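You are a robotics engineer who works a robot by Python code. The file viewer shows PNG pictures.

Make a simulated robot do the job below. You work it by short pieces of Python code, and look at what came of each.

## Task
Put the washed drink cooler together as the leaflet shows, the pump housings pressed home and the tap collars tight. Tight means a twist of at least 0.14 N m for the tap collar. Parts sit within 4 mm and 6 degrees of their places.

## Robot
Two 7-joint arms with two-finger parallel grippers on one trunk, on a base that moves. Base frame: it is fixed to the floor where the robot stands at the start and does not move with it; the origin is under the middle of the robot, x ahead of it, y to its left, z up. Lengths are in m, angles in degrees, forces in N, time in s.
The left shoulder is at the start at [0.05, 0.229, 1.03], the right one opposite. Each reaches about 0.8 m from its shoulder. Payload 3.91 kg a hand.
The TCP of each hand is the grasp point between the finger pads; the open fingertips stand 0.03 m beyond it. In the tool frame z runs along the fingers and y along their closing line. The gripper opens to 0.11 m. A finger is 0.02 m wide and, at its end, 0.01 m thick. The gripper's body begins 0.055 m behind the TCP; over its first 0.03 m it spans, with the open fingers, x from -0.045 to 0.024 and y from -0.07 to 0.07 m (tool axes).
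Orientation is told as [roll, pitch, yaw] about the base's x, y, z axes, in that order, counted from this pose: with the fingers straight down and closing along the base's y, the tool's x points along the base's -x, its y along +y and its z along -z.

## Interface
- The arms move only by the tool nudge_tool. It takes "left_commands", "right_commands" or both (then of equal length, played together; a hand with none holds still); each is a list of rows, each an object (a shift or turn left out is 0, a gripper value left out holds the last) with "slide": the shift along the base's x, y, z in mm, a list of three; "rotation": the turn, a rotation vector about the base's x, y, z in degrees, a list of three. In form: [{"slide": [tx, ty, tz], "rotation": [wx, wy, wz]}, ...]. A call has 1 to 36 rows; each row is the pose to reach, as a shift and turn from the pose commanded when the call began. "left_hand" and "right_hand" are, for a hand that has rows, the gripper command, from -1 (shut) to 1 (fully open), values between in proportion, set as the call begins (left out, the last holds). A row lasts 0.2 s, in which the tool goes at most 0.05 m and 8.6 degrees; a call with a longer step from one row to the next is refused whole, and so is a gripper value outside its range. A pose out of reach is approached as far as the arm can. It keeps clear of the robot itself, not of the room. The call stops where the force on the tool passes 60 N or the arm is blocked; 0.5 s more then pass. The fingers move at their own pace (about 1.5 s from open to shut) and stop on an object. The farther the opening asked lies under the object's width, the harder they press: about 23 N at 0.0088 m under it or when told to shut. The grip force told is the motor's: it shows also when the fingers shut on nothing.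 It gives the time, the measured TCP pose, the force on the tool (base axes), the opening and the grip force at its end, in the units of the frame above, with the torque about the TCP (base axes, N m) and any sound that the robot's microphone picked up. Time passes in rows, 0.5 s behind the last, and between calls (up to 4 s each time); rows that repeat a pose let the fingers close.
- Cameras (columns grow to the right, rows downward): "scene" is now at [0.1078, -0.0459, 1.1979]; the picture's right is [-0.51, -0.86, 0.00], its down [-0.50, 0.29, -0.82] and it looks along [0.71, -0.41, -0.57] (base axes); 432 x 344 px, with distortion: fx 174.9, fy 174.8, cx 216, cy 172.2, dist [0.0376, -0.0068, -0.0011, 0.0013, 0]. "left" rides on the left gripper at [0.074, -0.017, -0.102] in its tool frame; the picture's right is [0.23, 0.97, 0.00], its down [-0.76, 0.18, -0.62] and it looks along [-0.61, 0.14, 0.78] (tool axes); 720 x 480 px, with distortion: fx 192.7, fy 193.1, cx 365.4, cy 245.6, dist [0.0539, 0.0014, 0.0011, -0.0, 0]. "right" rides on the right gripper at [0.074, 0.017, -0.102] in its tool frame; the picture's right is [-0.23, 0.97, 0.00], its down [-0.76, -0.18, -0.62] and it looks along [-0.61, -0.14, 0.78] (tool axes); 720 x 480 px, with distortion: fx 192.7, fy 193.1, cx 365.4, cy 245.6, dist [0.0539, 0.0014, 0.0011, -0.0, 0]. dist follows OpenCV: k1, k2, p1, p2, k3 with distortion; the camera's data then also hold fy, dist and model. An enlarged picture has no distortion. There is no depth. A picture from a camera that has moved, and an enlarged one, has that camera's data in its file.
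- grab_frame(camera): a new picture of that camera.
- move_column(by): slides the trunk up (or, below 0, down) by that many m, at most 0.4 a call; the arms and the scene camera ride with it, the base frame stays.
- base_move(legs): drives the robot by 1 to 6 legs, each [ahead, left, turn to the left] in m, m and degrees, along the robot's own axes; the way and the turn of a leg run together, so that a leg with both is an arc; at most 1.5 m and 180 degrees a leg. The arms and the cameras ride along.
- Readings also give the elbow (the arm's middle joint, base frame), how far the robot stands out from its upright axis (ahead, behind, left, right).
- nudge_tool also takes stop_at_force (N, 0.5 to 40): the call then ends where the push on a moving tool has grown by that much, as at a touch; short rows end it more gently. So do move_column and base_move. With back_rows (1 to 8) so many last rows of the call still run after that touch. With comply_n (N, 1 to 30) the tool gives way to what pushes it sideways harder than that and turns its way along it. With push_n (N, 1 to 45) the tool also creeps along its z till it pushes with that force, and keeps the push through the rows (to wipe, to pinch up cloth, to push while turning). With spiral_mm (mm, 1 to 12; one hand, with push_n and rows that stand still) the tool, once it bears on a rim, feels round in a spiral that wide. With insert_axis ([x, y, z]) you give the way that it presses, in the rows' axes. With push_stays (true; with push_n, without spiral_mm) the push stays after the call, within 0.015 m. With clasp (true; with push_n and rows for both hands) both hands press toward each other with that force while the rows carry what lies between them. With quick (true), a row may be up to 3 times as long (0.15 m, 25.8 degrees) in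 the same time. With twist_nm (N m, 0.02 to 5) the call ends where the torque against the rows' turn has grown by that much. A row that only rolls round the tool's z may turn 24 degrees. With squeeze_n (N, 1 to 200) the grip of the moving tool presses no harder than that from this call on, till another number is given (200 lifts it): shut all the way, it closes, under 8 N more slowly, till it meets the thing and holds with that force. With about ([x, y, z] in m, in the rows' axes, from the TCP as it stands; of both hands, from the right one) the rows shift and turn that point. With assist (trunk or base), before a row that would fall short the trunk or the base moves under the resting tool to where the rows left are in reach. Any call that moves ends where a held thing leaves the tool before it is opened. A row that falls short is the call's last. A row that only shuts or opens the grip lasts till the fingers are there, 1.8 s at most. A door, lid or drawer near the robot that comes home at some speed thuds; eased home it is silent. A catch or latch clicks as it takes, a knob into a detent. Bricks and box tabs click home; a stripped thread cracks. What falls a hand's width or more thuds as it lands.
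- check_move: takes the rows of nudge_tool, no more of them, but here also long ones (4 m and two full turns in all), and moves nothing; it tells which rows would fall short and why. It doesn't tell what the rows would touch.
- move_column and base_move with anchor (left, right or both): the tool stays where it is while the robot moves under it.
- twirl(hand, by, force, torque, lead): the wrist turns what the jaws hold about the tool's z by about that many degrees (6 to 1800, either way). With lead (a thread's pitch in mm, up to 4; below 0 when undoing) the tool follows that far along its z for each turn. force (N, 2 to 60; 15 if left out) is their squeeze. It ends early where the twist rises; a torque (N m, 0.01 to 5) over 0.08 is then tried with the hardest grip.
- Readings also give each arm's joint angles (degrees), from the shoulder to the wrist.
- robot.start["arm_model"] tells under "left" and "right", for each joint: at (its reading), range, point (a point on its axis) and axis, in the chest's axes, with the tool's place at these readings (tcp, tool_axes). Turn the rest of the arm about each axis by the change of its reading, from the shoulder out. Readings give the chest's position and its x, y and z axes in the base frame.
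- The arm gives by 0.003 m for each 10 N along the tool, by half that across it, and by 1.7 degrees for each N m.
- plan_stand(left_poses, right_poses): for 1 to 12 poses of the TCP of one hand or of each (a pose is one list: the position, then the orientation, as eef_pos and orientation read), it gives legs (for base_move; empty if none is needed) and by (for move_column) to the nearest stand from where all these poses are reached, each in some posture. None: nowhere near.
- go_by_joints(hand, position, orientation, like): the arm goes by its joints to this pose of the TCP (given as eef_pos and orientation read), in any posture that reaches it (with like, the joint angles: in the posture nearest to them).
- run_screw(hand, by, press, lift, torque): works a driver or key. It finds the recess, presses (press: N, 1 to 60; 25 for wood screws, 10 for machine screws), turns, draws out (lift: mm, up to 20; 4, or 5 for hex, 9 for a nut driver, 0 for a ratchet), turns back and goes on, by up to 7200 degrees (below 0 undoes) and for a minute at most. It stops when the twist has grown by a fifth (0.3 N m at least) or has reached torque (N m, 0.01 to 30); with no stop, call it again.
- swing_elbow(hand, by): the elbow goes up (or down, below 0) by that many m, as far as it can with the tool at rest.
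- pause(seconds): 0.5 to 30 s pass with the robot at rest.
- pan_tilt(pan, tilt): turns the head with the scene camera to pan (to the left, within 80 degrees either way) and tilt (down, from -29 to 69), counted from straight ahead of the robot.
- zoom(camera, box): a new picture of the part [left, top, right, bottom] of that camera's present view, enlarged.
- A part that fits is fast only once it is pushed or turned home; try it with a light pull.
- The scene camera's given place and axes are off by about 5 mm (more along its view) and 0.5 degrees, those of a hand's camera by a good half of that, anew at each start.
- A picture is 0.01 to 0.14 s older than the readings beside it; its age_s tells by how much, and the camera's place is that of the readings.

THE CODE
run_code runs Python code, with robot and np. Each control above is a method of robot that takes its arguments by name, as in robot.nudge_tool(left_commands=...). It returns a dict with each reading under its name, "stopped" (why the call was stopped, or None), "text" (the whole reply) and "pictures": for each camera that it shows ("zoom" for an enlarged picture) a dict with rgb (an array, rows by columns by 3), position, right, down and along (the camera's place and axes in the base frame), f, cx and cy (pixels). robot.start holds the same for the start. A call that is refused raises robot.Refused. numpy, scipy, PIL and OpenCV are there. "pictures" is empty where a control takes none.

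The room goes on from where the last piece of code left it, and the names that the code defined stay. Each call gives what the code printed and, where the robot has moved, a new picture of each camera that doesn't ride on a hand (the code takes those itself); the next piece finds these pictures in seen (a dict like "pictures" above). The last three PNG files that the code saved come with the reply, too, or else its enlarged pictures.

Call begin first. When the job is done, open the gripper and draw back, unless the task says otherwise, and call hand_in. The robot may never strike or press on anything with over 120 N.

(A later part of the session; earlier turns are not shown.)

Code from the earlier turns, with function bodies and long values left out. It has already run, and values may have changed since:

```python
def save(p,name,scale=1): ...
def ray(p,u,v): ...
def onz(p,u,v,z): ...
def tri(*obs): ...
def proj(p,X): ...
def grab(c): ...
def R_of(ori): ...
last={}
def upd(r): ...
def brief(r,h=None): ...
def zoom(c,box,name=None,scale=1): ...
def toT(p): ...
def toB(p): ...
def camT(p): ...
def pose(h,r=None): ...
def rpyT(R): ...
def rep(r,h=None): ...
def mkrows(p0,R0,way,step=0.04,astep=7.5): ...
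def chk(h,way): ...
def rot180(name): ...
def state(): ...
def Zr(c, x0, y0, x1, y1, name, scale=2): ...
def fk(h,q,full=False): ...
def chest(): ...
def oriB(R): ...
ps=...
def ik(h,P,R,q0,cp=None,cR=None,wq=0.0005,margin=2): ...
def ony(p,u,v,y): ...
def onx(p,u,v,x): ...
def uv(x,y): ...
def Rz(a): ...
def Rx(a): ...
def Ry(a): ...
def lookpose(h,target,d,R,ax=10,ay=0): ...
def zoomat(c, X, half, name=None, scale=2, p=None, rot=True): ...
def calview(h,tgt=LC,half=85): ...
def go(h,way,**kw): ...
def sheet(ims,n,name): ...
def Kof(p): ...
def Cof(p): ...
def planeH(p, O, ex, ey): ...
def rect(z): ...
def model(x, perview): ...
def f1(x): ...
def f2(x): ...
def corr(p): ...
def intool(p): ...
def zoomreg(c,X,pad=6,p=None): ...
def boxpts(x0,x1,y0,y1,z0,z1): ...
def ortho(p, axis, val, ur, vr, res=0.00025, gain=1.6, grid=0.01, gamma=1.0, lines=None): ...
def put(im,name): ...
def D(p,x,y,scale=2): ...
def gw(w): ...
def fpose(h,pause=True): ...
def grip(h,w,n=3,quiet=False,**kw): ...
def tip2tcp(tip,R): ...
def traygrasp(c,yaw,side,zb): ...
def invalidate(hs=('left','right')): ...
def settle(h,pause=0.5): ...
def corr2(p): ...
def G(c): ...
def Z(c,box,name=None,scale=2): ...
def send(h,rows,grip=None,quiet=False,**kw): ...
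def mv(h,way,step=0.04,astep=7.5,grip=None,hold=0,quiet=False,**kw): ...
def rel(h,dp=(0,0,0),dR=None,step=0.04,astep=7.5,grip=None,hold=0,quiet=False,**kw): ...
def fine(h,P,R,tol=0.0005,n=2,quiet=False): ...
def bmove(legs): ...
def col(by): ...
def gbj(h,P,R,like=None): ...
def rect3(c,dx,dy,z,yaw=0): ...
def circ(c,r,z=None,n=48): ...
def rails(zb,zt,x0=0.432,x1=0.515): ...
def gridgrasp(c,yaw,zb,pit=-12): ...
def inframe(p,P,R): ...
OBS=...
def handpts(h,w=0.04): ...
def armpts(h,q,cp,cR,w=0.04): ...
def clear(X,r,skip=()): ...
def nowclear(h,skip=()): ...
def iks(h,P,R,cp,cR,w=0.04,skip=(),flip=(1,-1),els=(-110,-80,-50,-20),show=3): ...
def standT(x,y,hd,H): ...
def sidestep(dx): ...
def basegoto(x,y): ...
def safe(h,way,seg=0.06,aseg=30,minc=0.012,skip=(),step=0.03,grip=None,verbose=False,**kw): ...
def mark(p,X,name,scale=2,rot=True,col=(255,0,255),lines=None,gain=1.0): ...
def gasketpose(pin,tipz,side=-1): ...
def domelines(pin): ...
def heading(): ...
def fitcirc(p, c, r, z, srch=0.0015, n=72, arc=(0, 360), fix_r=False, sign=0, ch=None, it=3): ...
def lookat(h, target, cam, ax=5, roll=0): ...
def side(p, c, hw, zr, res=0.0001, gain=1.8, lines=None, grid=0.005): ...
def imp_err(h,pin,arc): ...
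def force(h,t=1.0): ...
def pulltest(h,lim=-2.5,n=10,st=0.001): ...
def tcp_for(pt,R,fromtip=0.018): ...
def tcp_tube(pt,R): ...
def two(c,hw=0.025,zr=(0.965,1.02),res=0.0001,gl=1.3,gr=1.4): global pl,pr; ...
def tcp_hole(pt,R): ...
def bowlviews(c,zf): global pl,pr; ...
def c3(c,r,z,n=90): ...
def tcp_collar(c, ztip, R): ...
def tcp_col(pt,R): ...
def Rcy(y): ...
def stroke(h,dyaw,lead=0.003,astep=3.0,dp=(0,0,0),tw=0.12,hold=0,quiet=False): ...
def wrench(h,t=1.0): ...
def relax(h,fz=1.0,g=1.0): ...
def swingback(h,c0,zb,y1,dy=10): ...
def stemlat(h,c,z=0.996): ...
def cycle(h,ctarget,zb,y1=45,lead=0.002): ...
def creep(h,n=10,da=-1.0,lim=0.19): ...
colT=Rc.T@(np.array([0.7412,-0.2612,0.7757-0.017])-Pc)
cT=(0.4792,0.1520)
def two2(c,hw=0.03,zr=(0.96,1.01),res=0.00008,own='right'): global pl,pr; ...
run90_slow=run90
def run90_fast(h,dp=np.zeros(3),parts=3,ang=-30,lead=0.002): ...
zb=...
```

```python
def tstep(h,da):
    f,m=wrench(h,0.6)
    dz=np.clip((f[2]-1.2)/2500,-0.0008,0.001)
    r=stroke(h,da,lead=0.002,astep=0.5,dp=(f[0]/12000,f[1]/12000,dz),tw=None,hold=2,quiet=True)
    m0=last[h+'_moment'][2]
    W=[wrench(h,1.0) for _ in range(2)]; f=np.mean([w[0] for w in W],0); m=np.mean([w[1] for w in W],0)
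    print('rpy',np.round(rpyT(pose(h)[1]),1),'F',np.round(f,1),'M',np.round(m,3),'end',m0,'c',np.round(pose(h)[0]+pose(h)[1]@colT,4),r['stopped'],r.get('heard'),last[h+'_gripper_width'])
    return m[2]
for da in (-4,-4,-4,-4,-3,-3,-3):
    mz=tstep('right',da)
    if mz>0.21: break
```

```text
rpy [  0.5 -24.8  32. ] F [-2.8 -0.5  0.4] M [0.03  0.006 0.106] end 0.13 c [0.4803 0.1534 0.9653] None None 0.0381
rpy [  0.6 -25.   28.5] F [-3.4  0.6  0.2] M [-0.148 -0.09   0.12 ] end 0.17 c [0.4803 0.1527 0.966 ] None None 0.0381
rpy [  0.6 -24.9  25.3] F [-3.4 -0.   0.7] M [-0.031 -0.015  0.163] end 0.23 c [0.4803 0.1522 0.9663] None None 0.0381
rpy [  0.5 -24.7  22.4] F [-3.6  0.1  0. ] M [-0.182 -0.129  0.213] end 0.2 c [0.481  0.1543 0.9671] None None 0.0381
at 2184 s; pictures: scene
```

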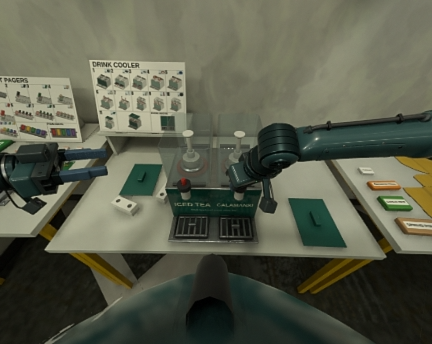

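```python
rel('right',(-0.001,-0.0015,0),step=0.001,hold=1,quiet=True)
for da in (-3,-3):
    mz=tstep('right',da)
    if mz>0.225: break
grip('right',0.042,n=2,quiet=True); r=grip('right',0.055,n=2); invalidate(['right']); settle('right')
two2(cT,zr=(0.95,1.01))
```

```text
rpy [  0.6 -25.3  19.8] F [-0.1  0.5  3.1] M [-0.155  0.013  0.234] end 0.25 c [0.4808 0.1529 0.9654] None None 0.0381
right T [0.4698 0.1505 0.9998] rpy [  0.6 -25.3  19.8] F [-1.1 -1.2 -0.4] M [-0.05  0.   -0.02] w 0.0552 g 0.0
   right joints allow a turn about the tool's z of: [130.0, -260.0] | stops so far: 1
view heading 10.1 left dir [-0.17  0.98]
view heading -76.0 left dir [0.97 0.24]
at 2192 s; pictures: scene, a.png, b.png
```

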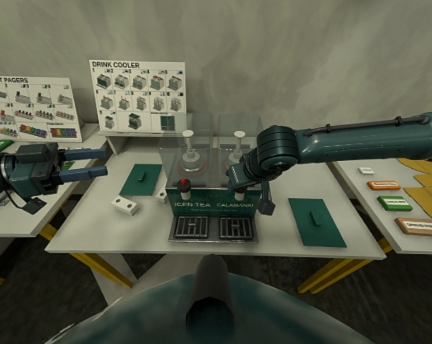

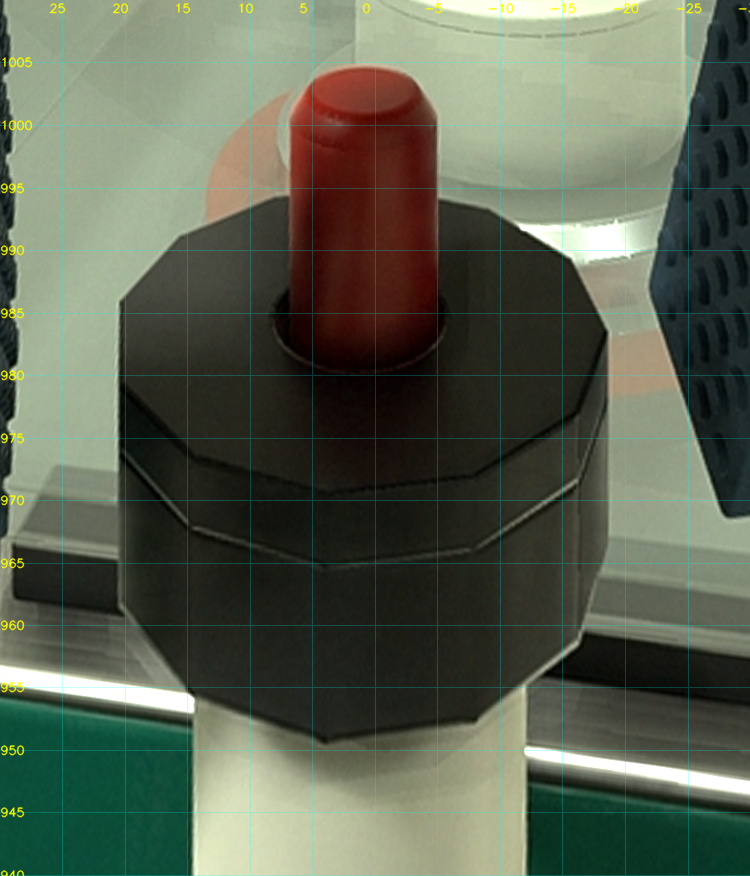

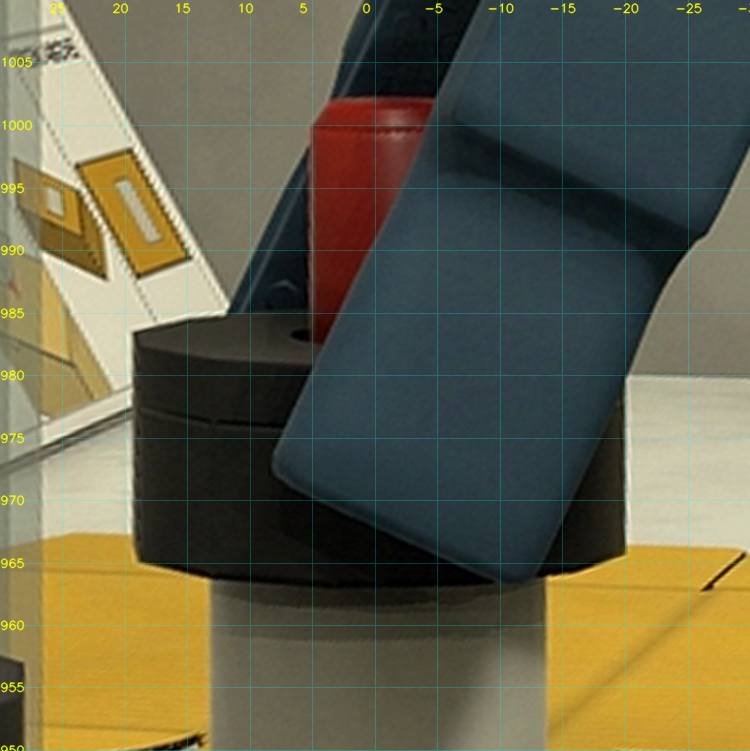

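```python
Pc,Rc=pose('right')
mv('right',(Pc+[-0.008,0,0.06],Rc),step=0.01,stop_at_force=3,quiet=True)
OBS['tapR']=(0.458,0.53,0.131,0.173,0.917,1.003)
ok=safe('right',[(np.array([0.47,0.0,1.05]),Rcy(5)),(np.array([0.50,-0.14,0.92]),Rcy(0))],grip=gw(0.045))
ok=safe('left',[(np.array([0.48,0.60,1.15]),R_of([0,-70,-30])),(np.array([0.52,0.66,1.18]),R_of([0,-50,0]))],verbose=True)
print(last['left_joint angles'])
```

```text
right clear (0.1592, 'lid2h', 47) [88.6, 76.5, -109.6, 114.2, 60.6, -53.5, 49.9] elbow [ 0.193 -0.308  1.192] H 1.2
[0.452 0.529 1.113] (0.1626, 'bowlL', 47) [130.4, 102.5, -132.8, 118.7, 146.8, -37.7, -68.6] [0.05  0.751 1.154]
[0.466 0.565 1.132] (0.1809, 'bowlL', 47) [123.8, 104.0, -121.0, 119.5, 131.7, -33.6, -49.5] [0.04  0.747 1.16 ]
[0.48 0.6  1.15] (0.2056, 'bowlL', 47) [117.4, 103.7, -110.1, 119.7, 113.3, -31.8, -27.1] [0.034 0.75  1.168]
[0.5   0.63  1.165] (0.2288, 'bowlL', 47) [113.8, 97.6, -99.8, 117.8, 88.6, -43.9, 7.3] [0.061 0.756 1.188]
[0.52 0.66 1.18] (0.2549, 'bowlL', 47) [114.3, 88.8, -95.5, 112.6, 76.7, -61.1, 26.4] [0.105 0.756 1.208]
left clear (0.2549, 'bowlL', 47) [114.3, 88.8, -95.5, 112.6, 76.7, -61.1, 26.4] elbow [0.105 0.756 1.208] H 1.2
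[114.3, 88.8, -95.5, 112.6, 76.7, -61.1, 26.4]
at 2205 s; pictures: scene
```

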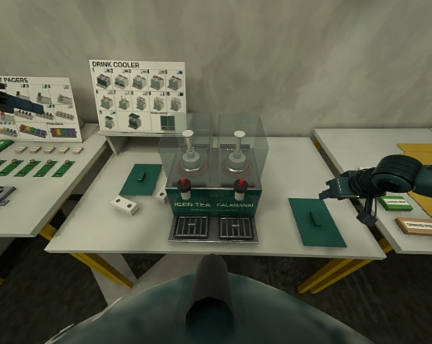

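```python
P,R=pose('left')
q=ik('left',P,R,[40,78,-25,112,72,-64,28]); print(q)
r=gbj('left',P,R,like=[float(x) for x in q[0]]); print(last['left_joint angles'])
basegoto(0.12,0.22); r=col(0.03)
RL=Rcy(0)
ok1=safe('right',[(np.array([0.512,-0.160,0.82]),RL)],verbose=False)
ok2=safe('left',[(np.array([0.66,0.60,1.0]),R_of([0,-35,0])),(np.array([0.72,0.583,0.82]),RL)],grip=gw(0.045),verbose=True)
settle('left'); settle('right')
pl=G('left'); pr=G('right')
put(ortho(pl,'z',0.7305,(0.49,0.68),(0.61,0.86),res=0.0003,gain=1.6),'a.png')
put(ortho(pr,'z',0.7305,(-0.255,-0.065),(0.40,0.65),res=0.0003,gain=1.6),'b.png')
```

```text
(array([ 42.6135,  86.0729, -21.4246, 112.2111,  74.8707, -64.6278,  25.2296]), np.float64(2.689432269000308e-07), np.float64(6.891305596890988e-05))
left T [0.523  0.6602 1.1791] rpy [  0.4 -50.4  -0. ] F [-0.2 -0.8  0.3] M [0.04 0.09 0.  ] w 0.0553 g 0.1
   stops so far: 1
[97.6, 88.2, -77.1, 112.0, 77.2, -62.7, 25.8]
[97.6, 88.2, -77.1, 112.0, 77.2, -62.7, 25.8]
base [0.1185 0.2207 1.1947] heading 1.0 None
  took 1.3
chest [0.1194 0.2205 1.2229] None
right clear (0.0636, 'lid2h', 50) [74.0, 77.5, -119.3, 111.0, 36.2, -35.7, 66.8] elbow [ 0.255 -0.305  1.191] H 1.223
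[0.615 0.647 1.157] (0.236, 'bowlL', 1) [92.2, 85.6, -80.6, 112.2, 72.5, -59.0, 30.1] [0.204 0.761 1.226]
[0.63  0.631 1.105] (0.2029, 'bowlL', 1) [87.2, 80.8, -83.2, 109.8, 68.6, -57.1, 33.9] [0.228 0.755 1.223]
[0.645 0.616 1.052] (0.1779, 'bowlL', 1) [82.3, 75.4, -85.4, 106.2, 64.9, -55.1, 37.2] [0.257 0.749 1.213]
[0.66 0.6  1.  ] (0.1618, 'bowlL', 27) [79.6, 69.1, -89.9, 100.6, 62.4, -52.2, 40.1] [0.288 0.736 1.2  ]
[0.675 0.596 0.955] (0.1577, 'bowlL', 1) [75.6, 63.8, -90.9, 93.4, 62.5, -49.5, 39.0] [0.309 0.723 1.188]
[0.69  0.591 0.91 ] (0.1482, 'lid1h', 47) [73.6, 58.0, -94.2, 84.7, 64.1, -45.6, 37.4] [0.335 0.706 1.174]
[0.705 0.587 0.865] (0.1049, 'lid1h', 47) [69.8, 51.2, -94.2, 74.3, 67.1, -43.1, 33.2] [0.356 0.685 1.153]
[0.72  0.583 0.82 ] (0.06, 'lid1h', 47) [65.6, 43.2, -93.3, 60.7, 72.1, -40.5, 25.8] [0.381 0.652 1.126]
left clear (0.06, 'lid1h', 47) [65.6, 43.2, -93.3, 60.7, 72.1, -40.5, 25.8] elbow [0.381 0.652 1.126] H 1.223
at 2222 s; pictures: scene, a.png, b.png
```

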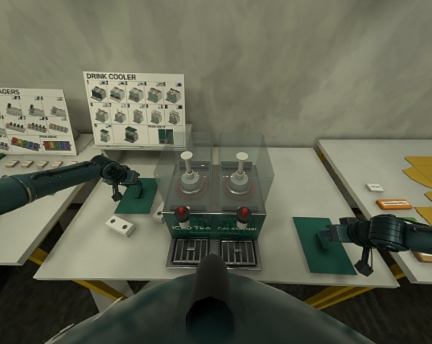

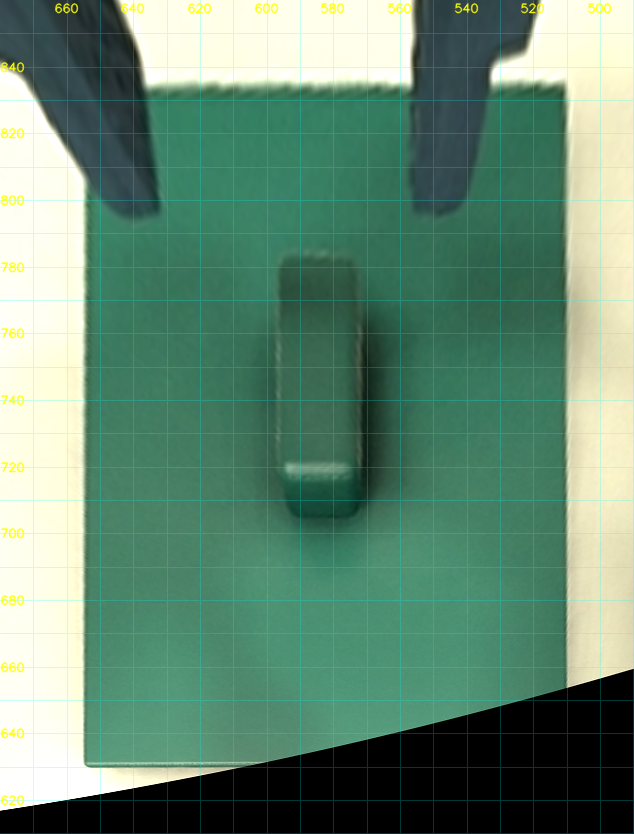

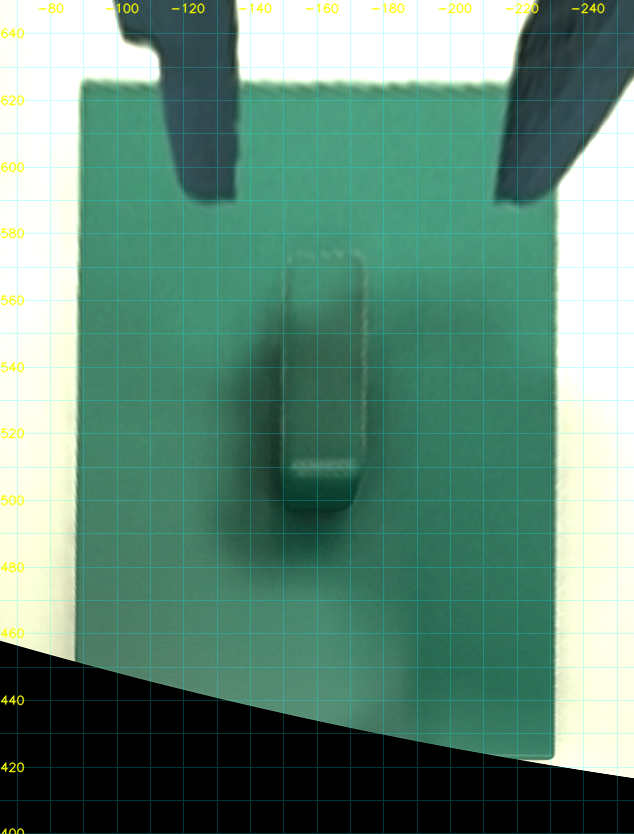

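```python
LID={}
for h,c,yaw in [('right',(0.5245,-0.160),-0.4),('left',(0.733,0.5823),0.1)]:
    Rg=Rcy(yaw); Pg=tcp_collar(c,0.7380,Rg)
    mv(h,(Pg,Rg),step=0.006,stop_at_force=3); settle(h); fine(h,Pg,Rg)
    grip(h,0.028,n=2,quiet=True); grip(h,0,n=3); settle(h)
    Pc,Rc=pose(h); LID[h]=Rc.T@(np.array([c[0],c[1],0.720])-Pc); print(LID[h])
    mv(h,(Pg+[0,0,0.03],Rg),step=0.005,hold=1); print(force(h,0.8))
for k in ['lid1','lid1h','lid2','lid2h']: OBS.pop(k,None)
settle('left'); settle('right')
pl=G('left'); pr=G('right')
for h,p,nm in [('left',pl,'a.png'),('right',pr,'b.png')]:
    P,R=pose(h); c=P+R@LID[h]; print(h,c)
    put(ortho(p,'z',c[2]+0.0105,(c[1]-0.09,c[1]+0.09),(c[0]-0.12,c[0]+0.12),res=0.0003,gain=1.6,lines=[np.array([c+[x,y,0.0105] for x,y in [(-.102,-.072),(.102,-.072),(.102,.072),(-.102,.072),(-.102,-.072)]])]),nm)
```

```text
right T [ 0.5145 -0.1593  0.7641] rpy [  0.2 -25.   -0.2] F [0.3 0.1 0.8] M [ 0.03  0.   -0.01] w 0.045 g 0.2
   right joints allow a turn about the tool's z of: [110.0, -270.0] | stops so far: 1
right at [ 0.5136 -0.1599  0.7651] [  0.2 -25.   -0.3] err mm [ 0.1 -0.1  0.1]
right T [ 0.5145 -0.1593  0.7646] rpy [  0.2 -25.1  -0.1] F [-0.2 -1.3  1. ] M [0.05 0.28 0.01] w 0.0215 g 23.2
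   right joints allow a turn about the tool's z of: [110.0, -270.0] | stops so far: 1
[ 0.0099 -0.0008  0.0446]
right T [ 0.5146 -0.1602  0.7949] rpy [  0.2 -24.9  -0.3] F [ 0.9 -0.3 -1.2] M [-0.02  0.06  0.  ] w 0.0215 g 22.8
   right joints allow a turn about the tool's z of: [110.0, -260.0] | stops so far: 1
(array([ 0.2823,  0.0176, -1.4   ]), array([-0.0057, -0.0216,  0.    ]))
left T [0.7222 0.5814 0.7656] rpy [  0.3 -24.9  -0. ] F [0.  0.  0.2] M [-0.01 -0.01 -0.01] w 0.0453 g 0.0
   left joints allow a turn about the tool's z of: [190.0, -160.0] | stops so far: 1
left at [0.7224 0.5821 0.7655] [  0.3 -25.   -0.1] err mm [-0.2  0.2 -0.3]
left T [0.7222 0.5815 0.7659] rpy [ -0.2 -25.    0.1] F [-0.3 -0.4  0.2] M [ 0.05 -0.05  0.03] w 0.0215 g 23.0
   left joints allow a turn about the tool's z of: [190.0, -160.0] | stops so far: 1
[0.0097 0.001  0.0461]
left T [0.7193 0.5818 0.7946] rpy [ -0.2 -25.    0.1] F [ 0.3  0.5 -1.9] M [-0.02  0.06 -0.02] w 0.0215 g 22.7
   left joints allow a turn about the tool's z of: [200.0, -150.0] | stops so far: 1
(array([-0.1985, -0.2249, -1.5   ]), array([-0.0141, -0.0009,  0.    ]))
left [0.7315 0.5837 0.7488]
right [ 0.5249 -0.1605  0.75  ]
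at 2244 s; pictures: scene, a.png, b.png
```

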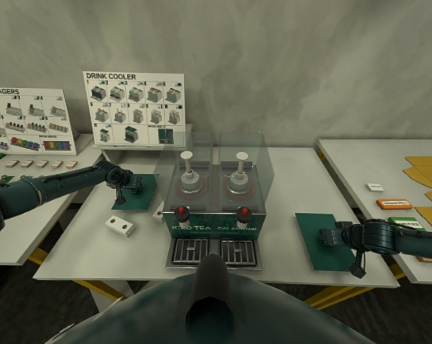

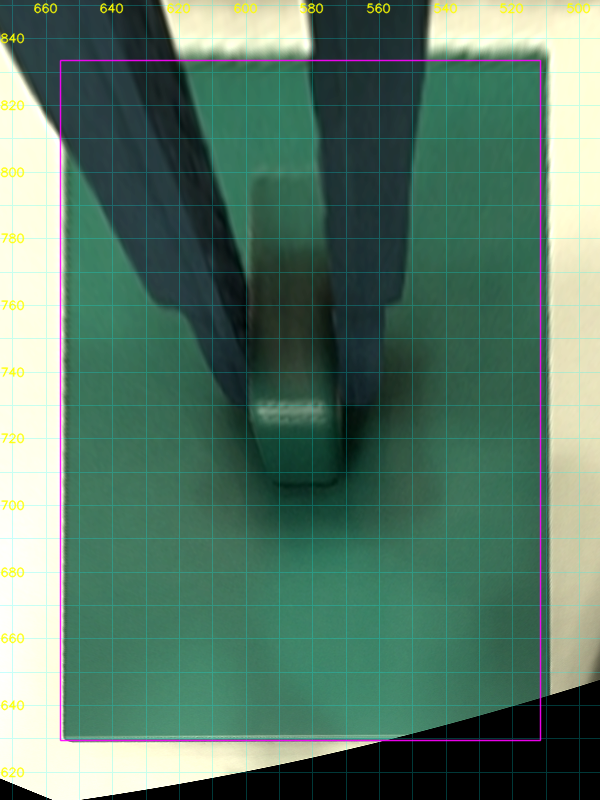

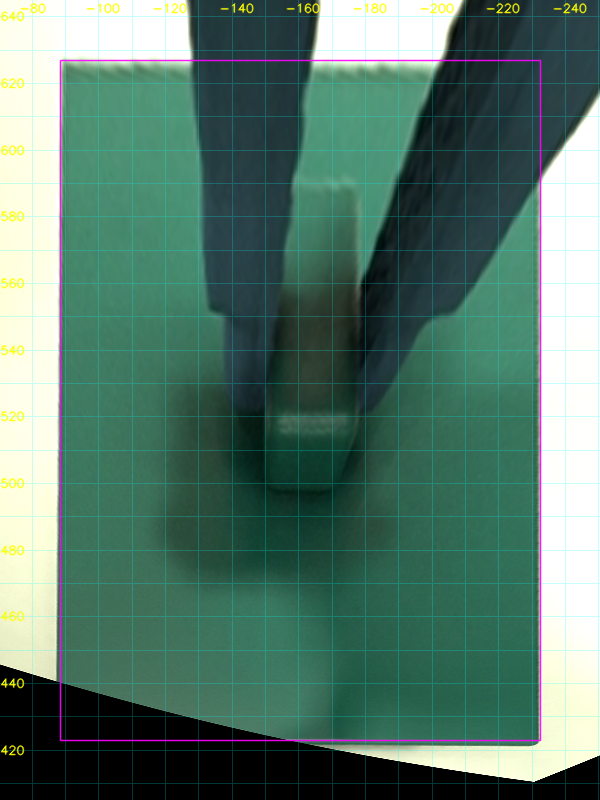

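```python
LID['left'][1]=0; LID['right'][1]=0
LID['left']+=Rcy(0).T@np.array([0.001,0,0])
def tcp_lid(h,pt,R): return np.array(pt)-R@LID[h]
cR_=(0.6280,0.1525)
P2=tcp_lid('right',(cR_[0],cR_[1],1.082),RL)
ok=safe('right',[(np.array([0.56,-0.16,0.95]),RL),(np.array([0.60,-0.14,1.14]),RL),(P2+[0,0,0.012],RL),(P2,RL)],verbose=True,step=0.025)
def lidviews(h,c):
    global po,ps
    settle(h); P,R=pose(h); cl=P+R@LID[h]; print('lid',cl,rpyT(R))
    po=G(h)
    rim=np.array([[c[0]+x,c[1]+y,1.066] for x,y in [(-.1,-.07),(.1,-.07),(.1,.07),(-.1,.07),(-.1,-.07)]])
    mark(po,None,'a.png',gain=1.3,lines=[rim])
    ps=zoomreg('scene',boxpts(0.5,0.73,c[1]-0.09,c[1]+0.09,1.03,1.11))
    put(ortho(ps,'x',0.527,(c[1]-0.1,c[1]+0.1),(1.02,1.12),res=0.0002,gain=1.5),'b.png')
if ok:
    settle('right'); fine('right',P2,RL); lidviews('right',cR_)
```

```text
[ 0.529 -0.16   0.847] (0.1169, 'table', 47) [78.7, 78.0, -118.6, 111.8, 43.8, -38.6, 60.5] [ 0.254 -0.306  1.197]
[ 0.544 -0.16   0.898] (0.1699, 'table', 50) [85.9, 80.6, -116.4, 114.6, 53.5, -45.4, 51.9] [ 0.245 -0.313  1.213]
[ 0.56 -0.16  0.95] (0.1833, 'bowlR', 34) [90.9, 81.9, -111.2, 115.9, 62.3, -52.9, 45.4] [ 0.24  -0.311  1.222]
[ 0.57  -0.155  0.997] (0.179, 'bowlR', 8) [95.0, 82.2, -106.2, 117.0, 68.5, -60.5, 42.1] [ 0.241 -0.313  1.229]
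[ 0.58  -0.15   1.045] (0.1746, 'bowlR', 9) [98.8, 80.6, -101.3, 116.0, 74.2, -67.5, 39.9] [ 0.248 -0.309  1.232]
[ 0.59  -0.145  1.092] (0.1816, 'bowlR', 9) [105.5, 78.3, -100.2, 114.0, 79.3, -73.6, 38.6] [ 0.259 -0.306  1.246]
[ 0.6  -0.14  1.14] (0.1991, 'bowlR', 9) [108.9, 74.7, -95.9, 110.2, 83.7, -80.0, 37.1] [ 0.276 -0.297  1.26 ]
[ 0.604 -0.082  1.14 ] (0.1494, 'bowlR', 50) [109.9, 67.3, -97.6, 113.1, 82.8, -80.1, 47.6] [ 0.309 -0.281  1.271]
[ 0.607 -0.023  1.139] (0.1014, 'bowlR', 50) [112.5, 58.2, -100.6, 113.9, 83.2, -79.7, 57.4] [ 0.345 -0.259  1.29 ]
[0.611 0.035 1.139] (0.0703, 'bowlR', 50) [111.1, 48.7, -98.9, 112.3, 82.7, -80.8, 65.5] [ 0.383 -0.224  1.298]
[0.614 0.094 1.139] (0.065, 'bowlR', 50) [111.2, 38.2, -98.9, 108.7, 83.3, -81.2, 72.3] [ 0.413 -0.181  1.315]
[0.618 0.152 1.139] (0.0635, 'bowlR', 50) [110.1, 27.6, -98.2, 103.3, 83.2, -81.6, 77.5] [ 0.441 -0.129  1.321]
[0.618 0.152 1.127] (0.0518, 'bowlR', 50) [109.0, 27.8, -98.9, 104.0, 81.8, -80.8, 78.3] [ 0.444 -0.13   1.315]
right clear (0.0518, 'bowlR', 50) [109.0, 27.8, -98.9, 104.0, 81.8, -80.8, 78.3] elbow [ 0.444 -0.13   1.315] H 1.225
right at [0.618  0.1521 1.1266] [ -0.2 -25.1   0.2] err mm [0.1 0.4 0. ]
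lid [0.6273 0.1517 1.0823] [ -0.2  -25.1    0.17]
at 2262 s; pictures: scene, a.png, b.png
```

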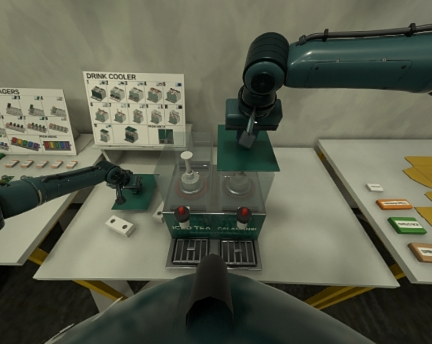

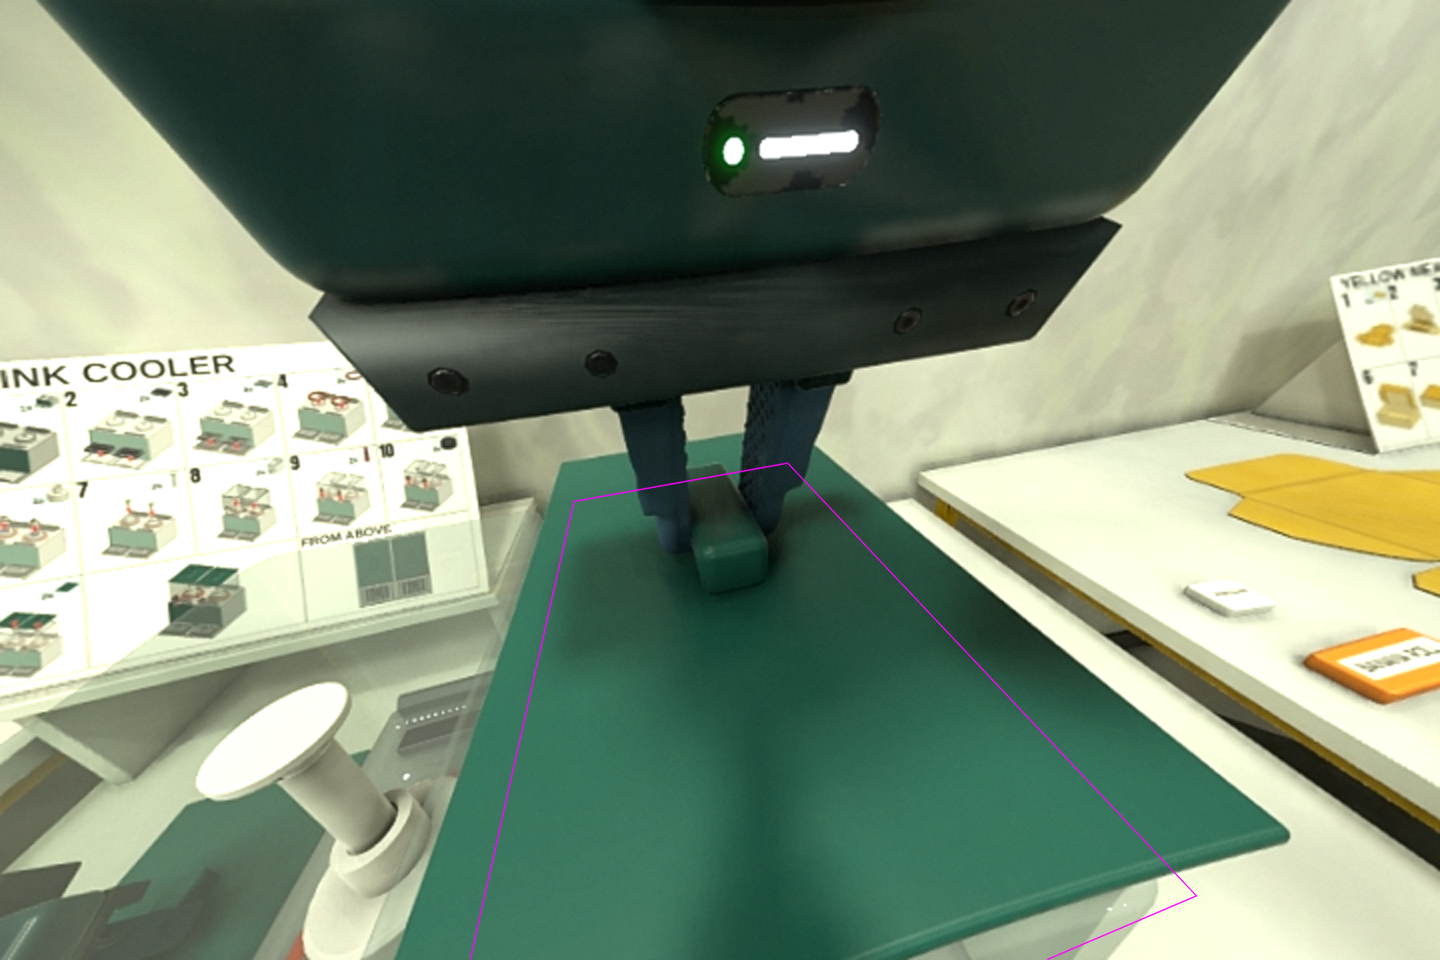

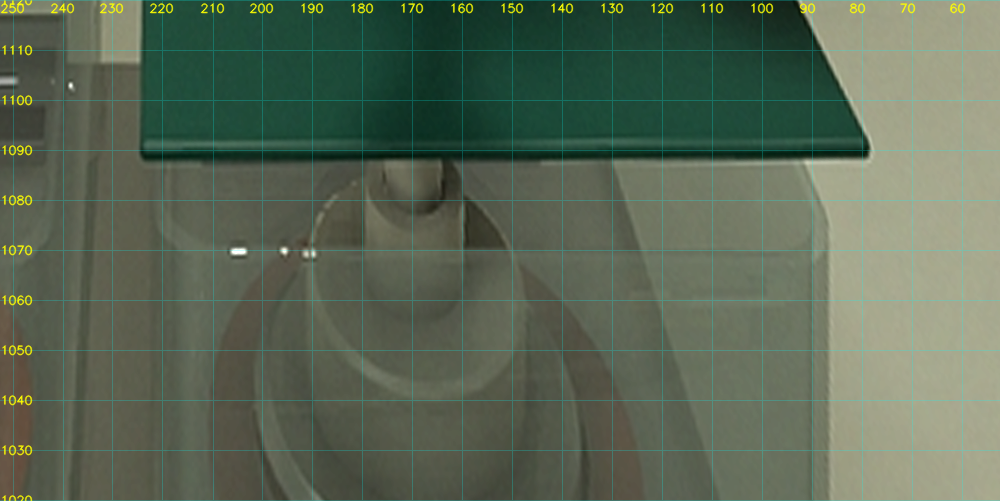

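```python
put(ortho(po,'z',1.066,(0.06,0.16),(0.50,0.57),res=0.0001,gain=1.3),'c.png')
P3=tcp_lid('right',(0.6282,0.1525,1.074),RL)
mv('right',(P3,RL),step=0.003,quiet=True); settle('right'); fine('right',P3,RL)
r=mv('right',(P3+[0,0,-0.019],RL),step=0.0015,stop_at_force=3.0)
print(force('right',0.8)); lidviews('right',cR_)
```

```text
right at [0.618  0.1527 1.1186] [ -0.1 -25.1   0.2] err mm [ 0.3 -0.2  0. ]
right T [0.6185 0.1514 1.1101] rpy [  0.  -25.1   0.1] F [-1.9 -0.8 -0.4] M [-0.05 -0.04 -0.09] w 0.0215 g 23.1
STOPPED stopped in row 8 (right hand): the force on the tool changed by as much as was asked; the commanded pose now lies on the row's line, as far along as the tool got
   right joints allow a turn about the tool's z of: [90.0, -250.0] | stops so far: 1 | stopped in row 8 (right hand): the force on the tool changed by as much as was asked; the commanded pose now lies on the row's line, as far along as the tool got
(array([ 0.3882,  0.591 , -1.2   ]), array([-0.0018,  0.0282,  0.    ]))
lid [0.628  0.1514 1.0656] [  0.   -25.2    0.07]
at 2267 s; pictures: scene, c.png, a.png, b.png
```

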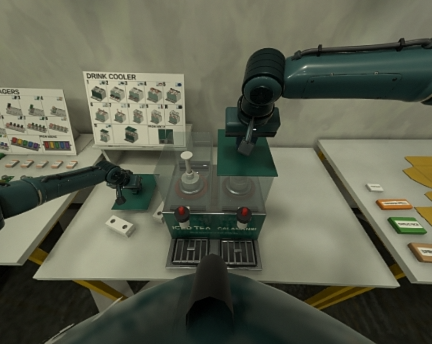

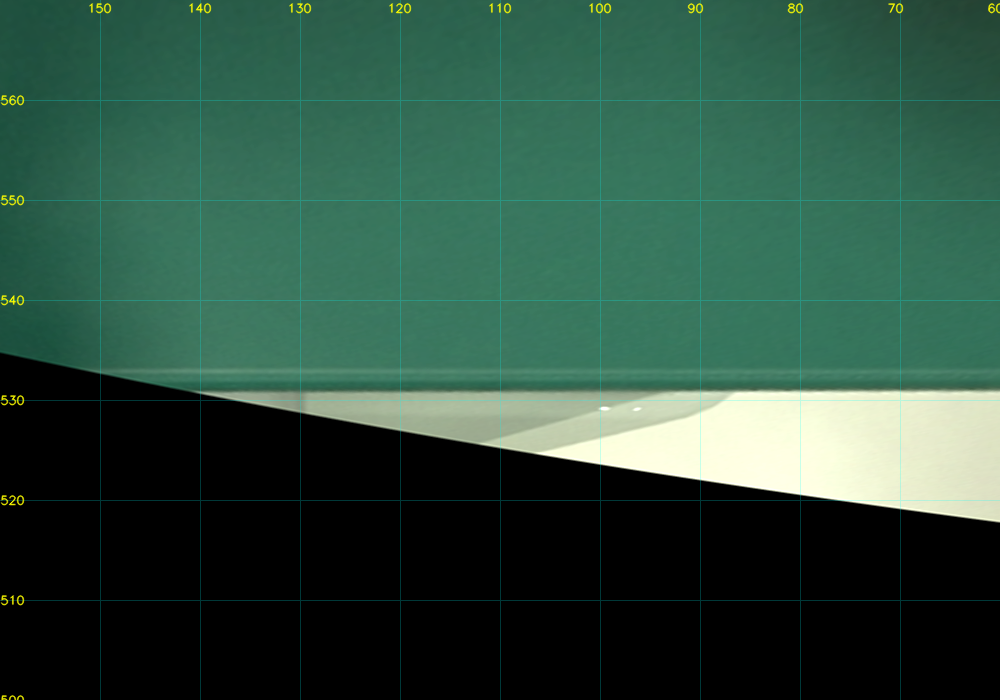

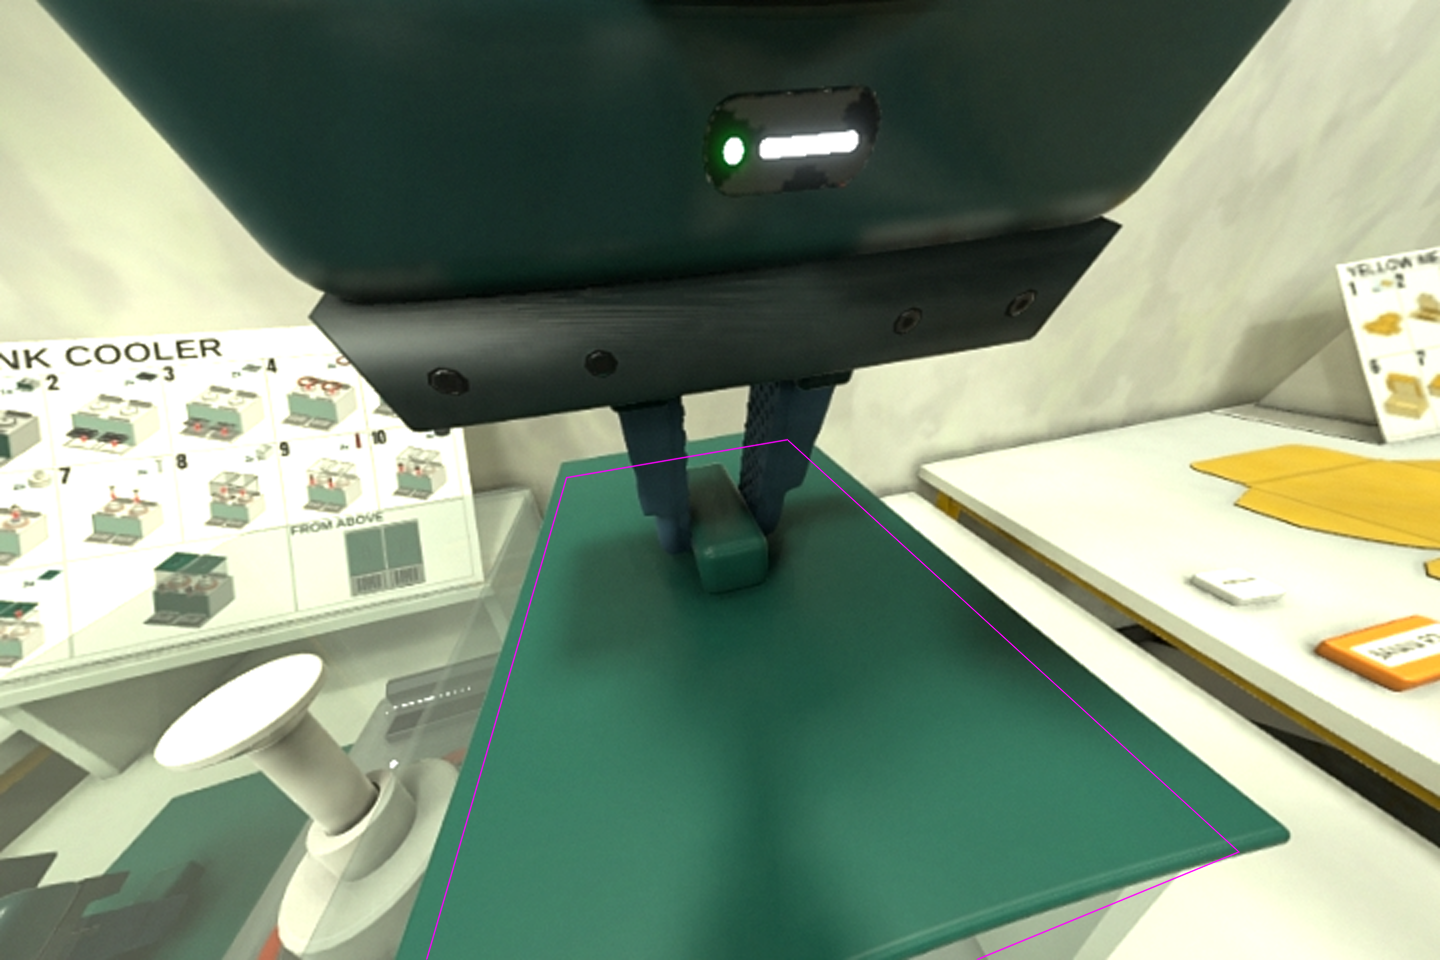

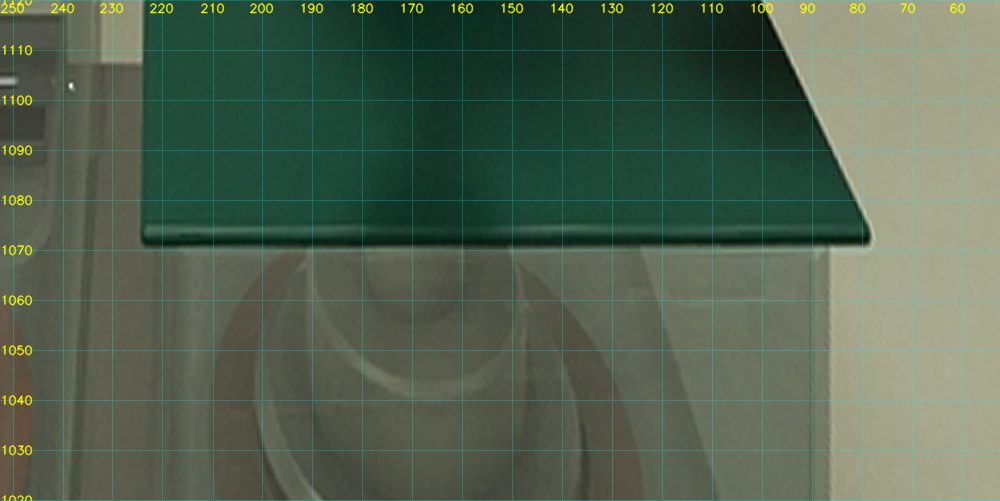

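```python
colT=LID['right'].copy()
def lw(h,t=1.0):
    f,m=force(h,t); P,R=pose(h); c=P+R@LID[h]
    f2=f+np.array([0,0,1.4]); m2=m+np.cross(P-c,f)
    print('F',np.round(f2,1),'M',np.round(m2,3),'contact xy',np.round([-m2[1]/max(f2[2],0.5),m2[0]/max(f2[2],0.5)],3),'lid',np.round(c,4),np.round(rpyT(R),1))
    return f2,m2
rel('right',(0,0,-0.0015),step=0.001,hold=2,quiet=True); lw('right'); lw('right')
```

```text
F [-0.5  0.2  0. ] M [-0.048  0.039 -0.042] contact xy [-0.078 -0.097] lid [0.6289 0.1527 1.064 ] [ -0.1 -24.9  -0. ]
F [-1.3  0.3 -0.9] M [ 0.016 -0.015 -0.043] contact xy [0.03  0.032] lid [0.6289 0.1527 1.064 ] [ -0.1 -24.9  -0. ]
at 2270 s; pictures: scene
```

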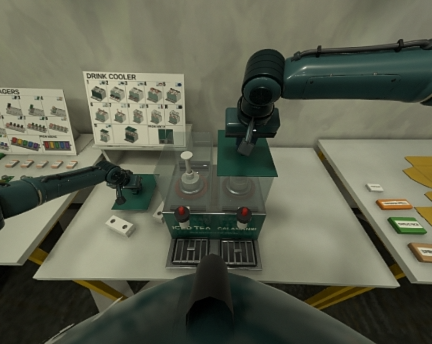

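```python
rel('right',(-0.0004,0,-0.008),step=0.001,stop_at_force=4); settle('right'); lw('right')
rel('right',(0,0,-0.0015),step=0.001,hold=2,quiet=True); lw('right')
lidviews('right',cR_)
```

```text
right T [0.6187 0.1518 1.106 ] rpy [  0.1 -25.1  -0. ] F [-0.5 -0.6  0.1] M [ 0.07  0.08 -0.04] w 0.0215 g 23.3
STOPPED stopped in row 7 (right hand): the force on the tool changed by as much as was asked; the commanded pose now lies on the row's line, as far along as the tool got
   right joints allow a turn about the tool's z of: [90.0, -250.0] | stops so far: 1 | stopped in row 7 (right hand): the force on the tool changed by as much as was asked; the commanded pose now lies on the row's line, as far along as the tool got
F [-0.8 -0.3  1.9] M [ 0.132  0.025 -0.027] contact xy [-0.013  0.069] lid [0.6286 0.1519 1.0614] [  0.1 -25.1  -0. ]
F [ 1.2 -1.3  3.6] M [ 0.142  0.124 -0.027] contact xy [-0.034  0.039] lid [0.6286 0.1519 1.0614] [  0.1 -25.1  -0. ]
lid [0.6286 0.1519 1.0614] [  0.1  -25.1   -0.03]
at 2276 s; pictures: scene, a.png, b.png
```

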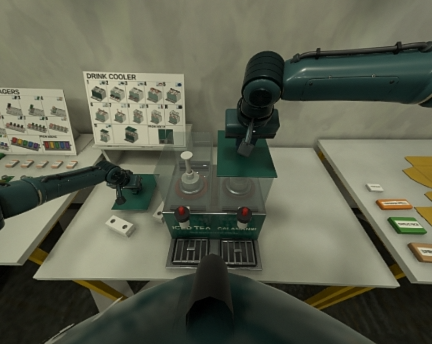

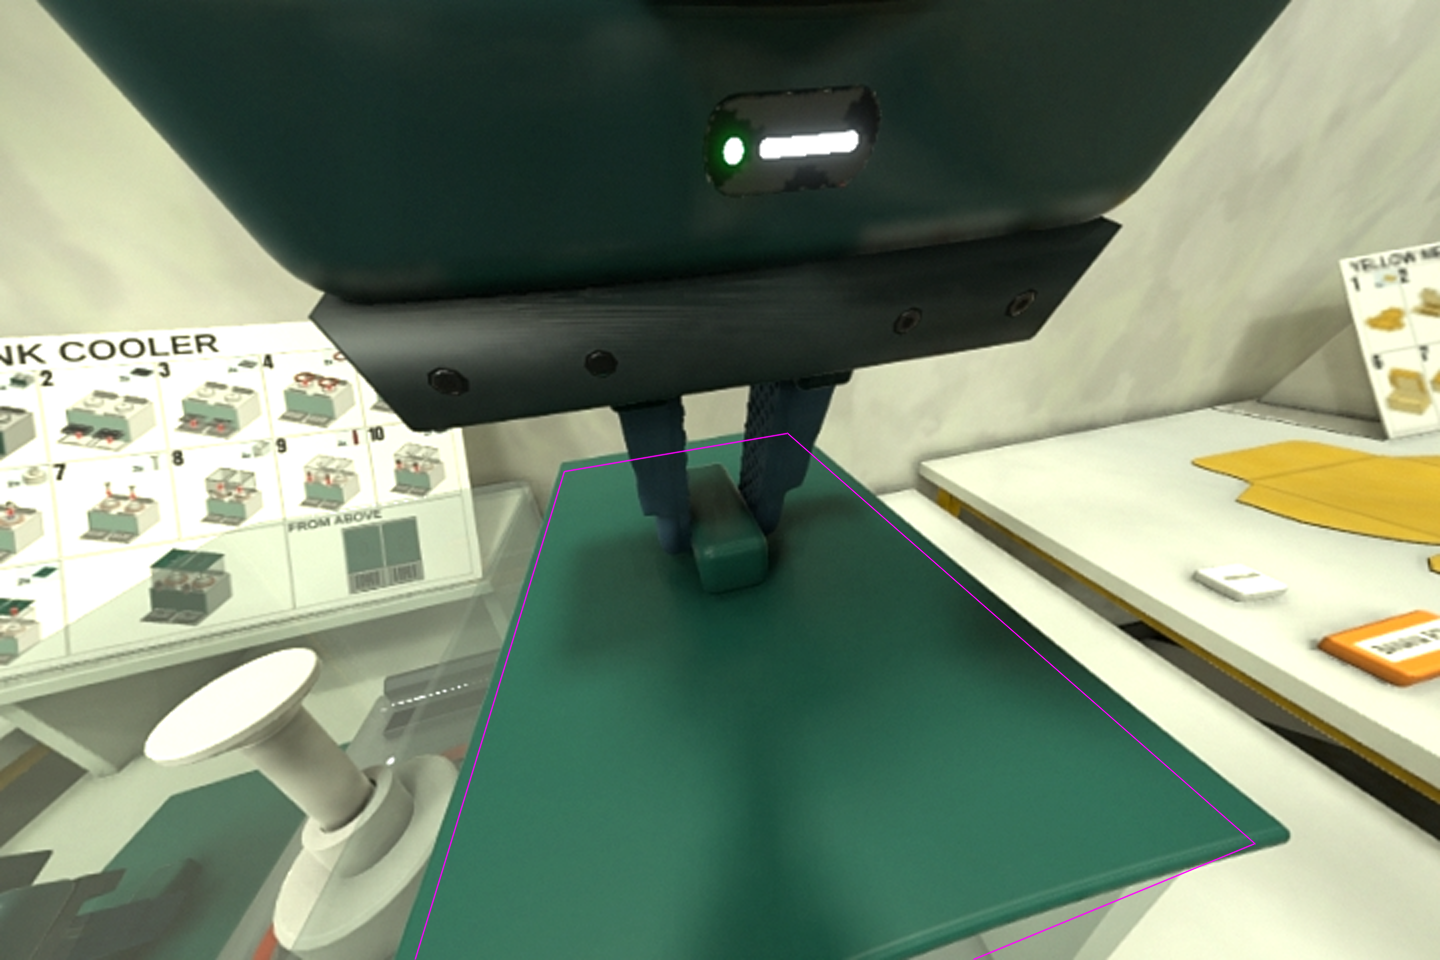

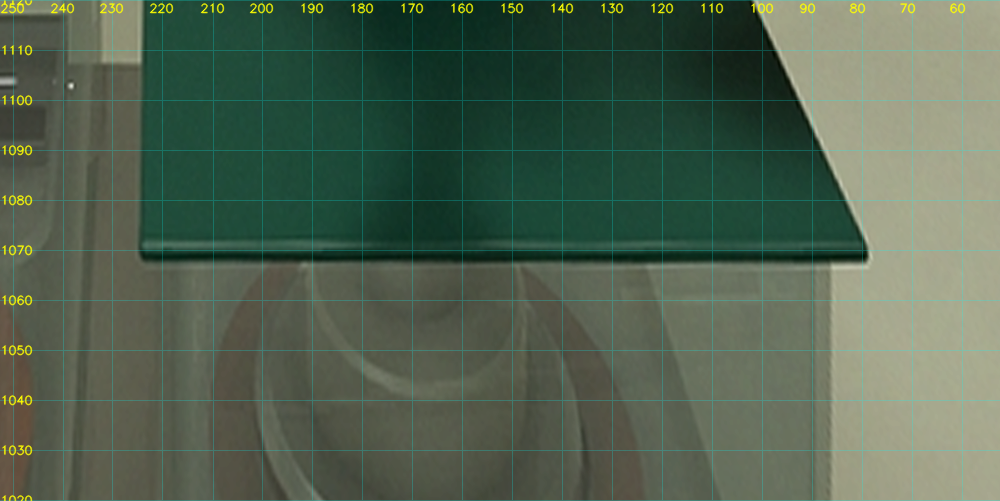

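```python
rel('right',(0,0,0.001),step=0.001,hold=1,quiet=True)
grip('right',0.03,n=2,quiet=True); grip('right',0.045,n=2); invalidate(['right']); settle('right')
rel('right',(-0.005,0,0.05),step=0.01,stop_at_force=3)
OBS['lidR']=(0.525,0.731,0.079,0.225,1.06,1.073); OBS['lidRh']=(0.598,0.658,0.14,0.164,1.06,1.092)
Po,Ro=lookat('right',(0.62,0.152,1.066),(0.58,-0.22,1.066)); print(Po,rpyT(Ro))
ok=safe('right',[(np.array([0.61,0.0,1.17]),R_of([0,-45,15])),(np.array([0.61,-0.07,1.15]),R_of([0,-70,50])),(Po,Ro)],verbose=True)
settle('right'); print(last['right_joint angles'])
pr=zoomreg('right',boxpts(0.50,0.75,0.08,0.22,1.03,1.10))
put(ortho(pr,'y',0.082,(0.50,0.76),(1.03,1.11),res=0.0002,gain=1.4),'a.png')
```

```text
right T [0.6189 0.152  1.1059] rpy [  0.  -25.1  -0. ] F [-0.1  0.2  1.1] M [-0.01  0.01  0.01] w 0.0457 g 0.1
   right joints allow a turn about the tool's z of: [90.0, -250.0] | stops so far: 1
right T [0.6135 0.1511 1.1564] rpy [  0.2 -25.2   0.1] F [0.5 0.2 1.6] M [-0.01  0.01  0.02] w 0.0457 g 0.0
   right joints allow a turn about the tool's z of: [90.0, -250.0] | stops so far: 1
[ 0.6085 -0.1144  1.1308] [ -0.     -85.      83.8627]
[0.612 0.101 1.16 ] (0.0617, 'lidRh', 50) [111.7, 40.7, -96.7, 113.7, 78.2, -78.5, 71.2] [ 0.407 -0.192  1.311]
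[0.611 0.051 1.165] (0.085, 'lidR', 50) [110.8, 53.7, -96.0, 120.7, 73.1, -72.6, 62.3] [ 0.364 -0.241  1.296]
[0.61 0.   1.17] (0.0995, 'lidR', 50) [110.3, 66.7, -96.8, 124.7, 70.0, -63.6, 50.6] [ 0.309 -0.28   1.271]
[ 0.61  -0.035  1.16 ] (0.1164, 'lidR', 50) [103.6, 81.6, -97.0, 122.6, 83.5, -37.5, 16.1] [ 0.243 -0.313  1.236]
[ 0.61 -0.07  1.15] (0.143, 'lidR', 50) [93.8, 87.0, -95.7, 110.8, 141.5, -30.5, -56.7] [ 0.216 -0.316  1.225]
[ 0.609 -0.092  1.14 ] (0.1661, 'lidR', 50) [72.3, 81.5, -76.9, 93.4, 165.0, -54.5, -85.3] [ 0.243 -0.31   1.203]
[ 0.608 -0.114  1.131] (0.1931, 'lidR', 50) [54.1, 68.7, -52.8, 72.5, 162.4, -83.0, -90.3] [ 0.29  -0.289  1.158]
right clear (0.1931, 'lidR', 50) [54.1, 68.7, -52.8, 72.5, 162.4, -83.0, -90.3] elbow [ 0.29  -0.289  1.158] H 1.22
[54.1, 68.7, -52.9, 72.6, 162.4, -82.8, -90.3]
at 2289 s; pictures: scene, a.png
```

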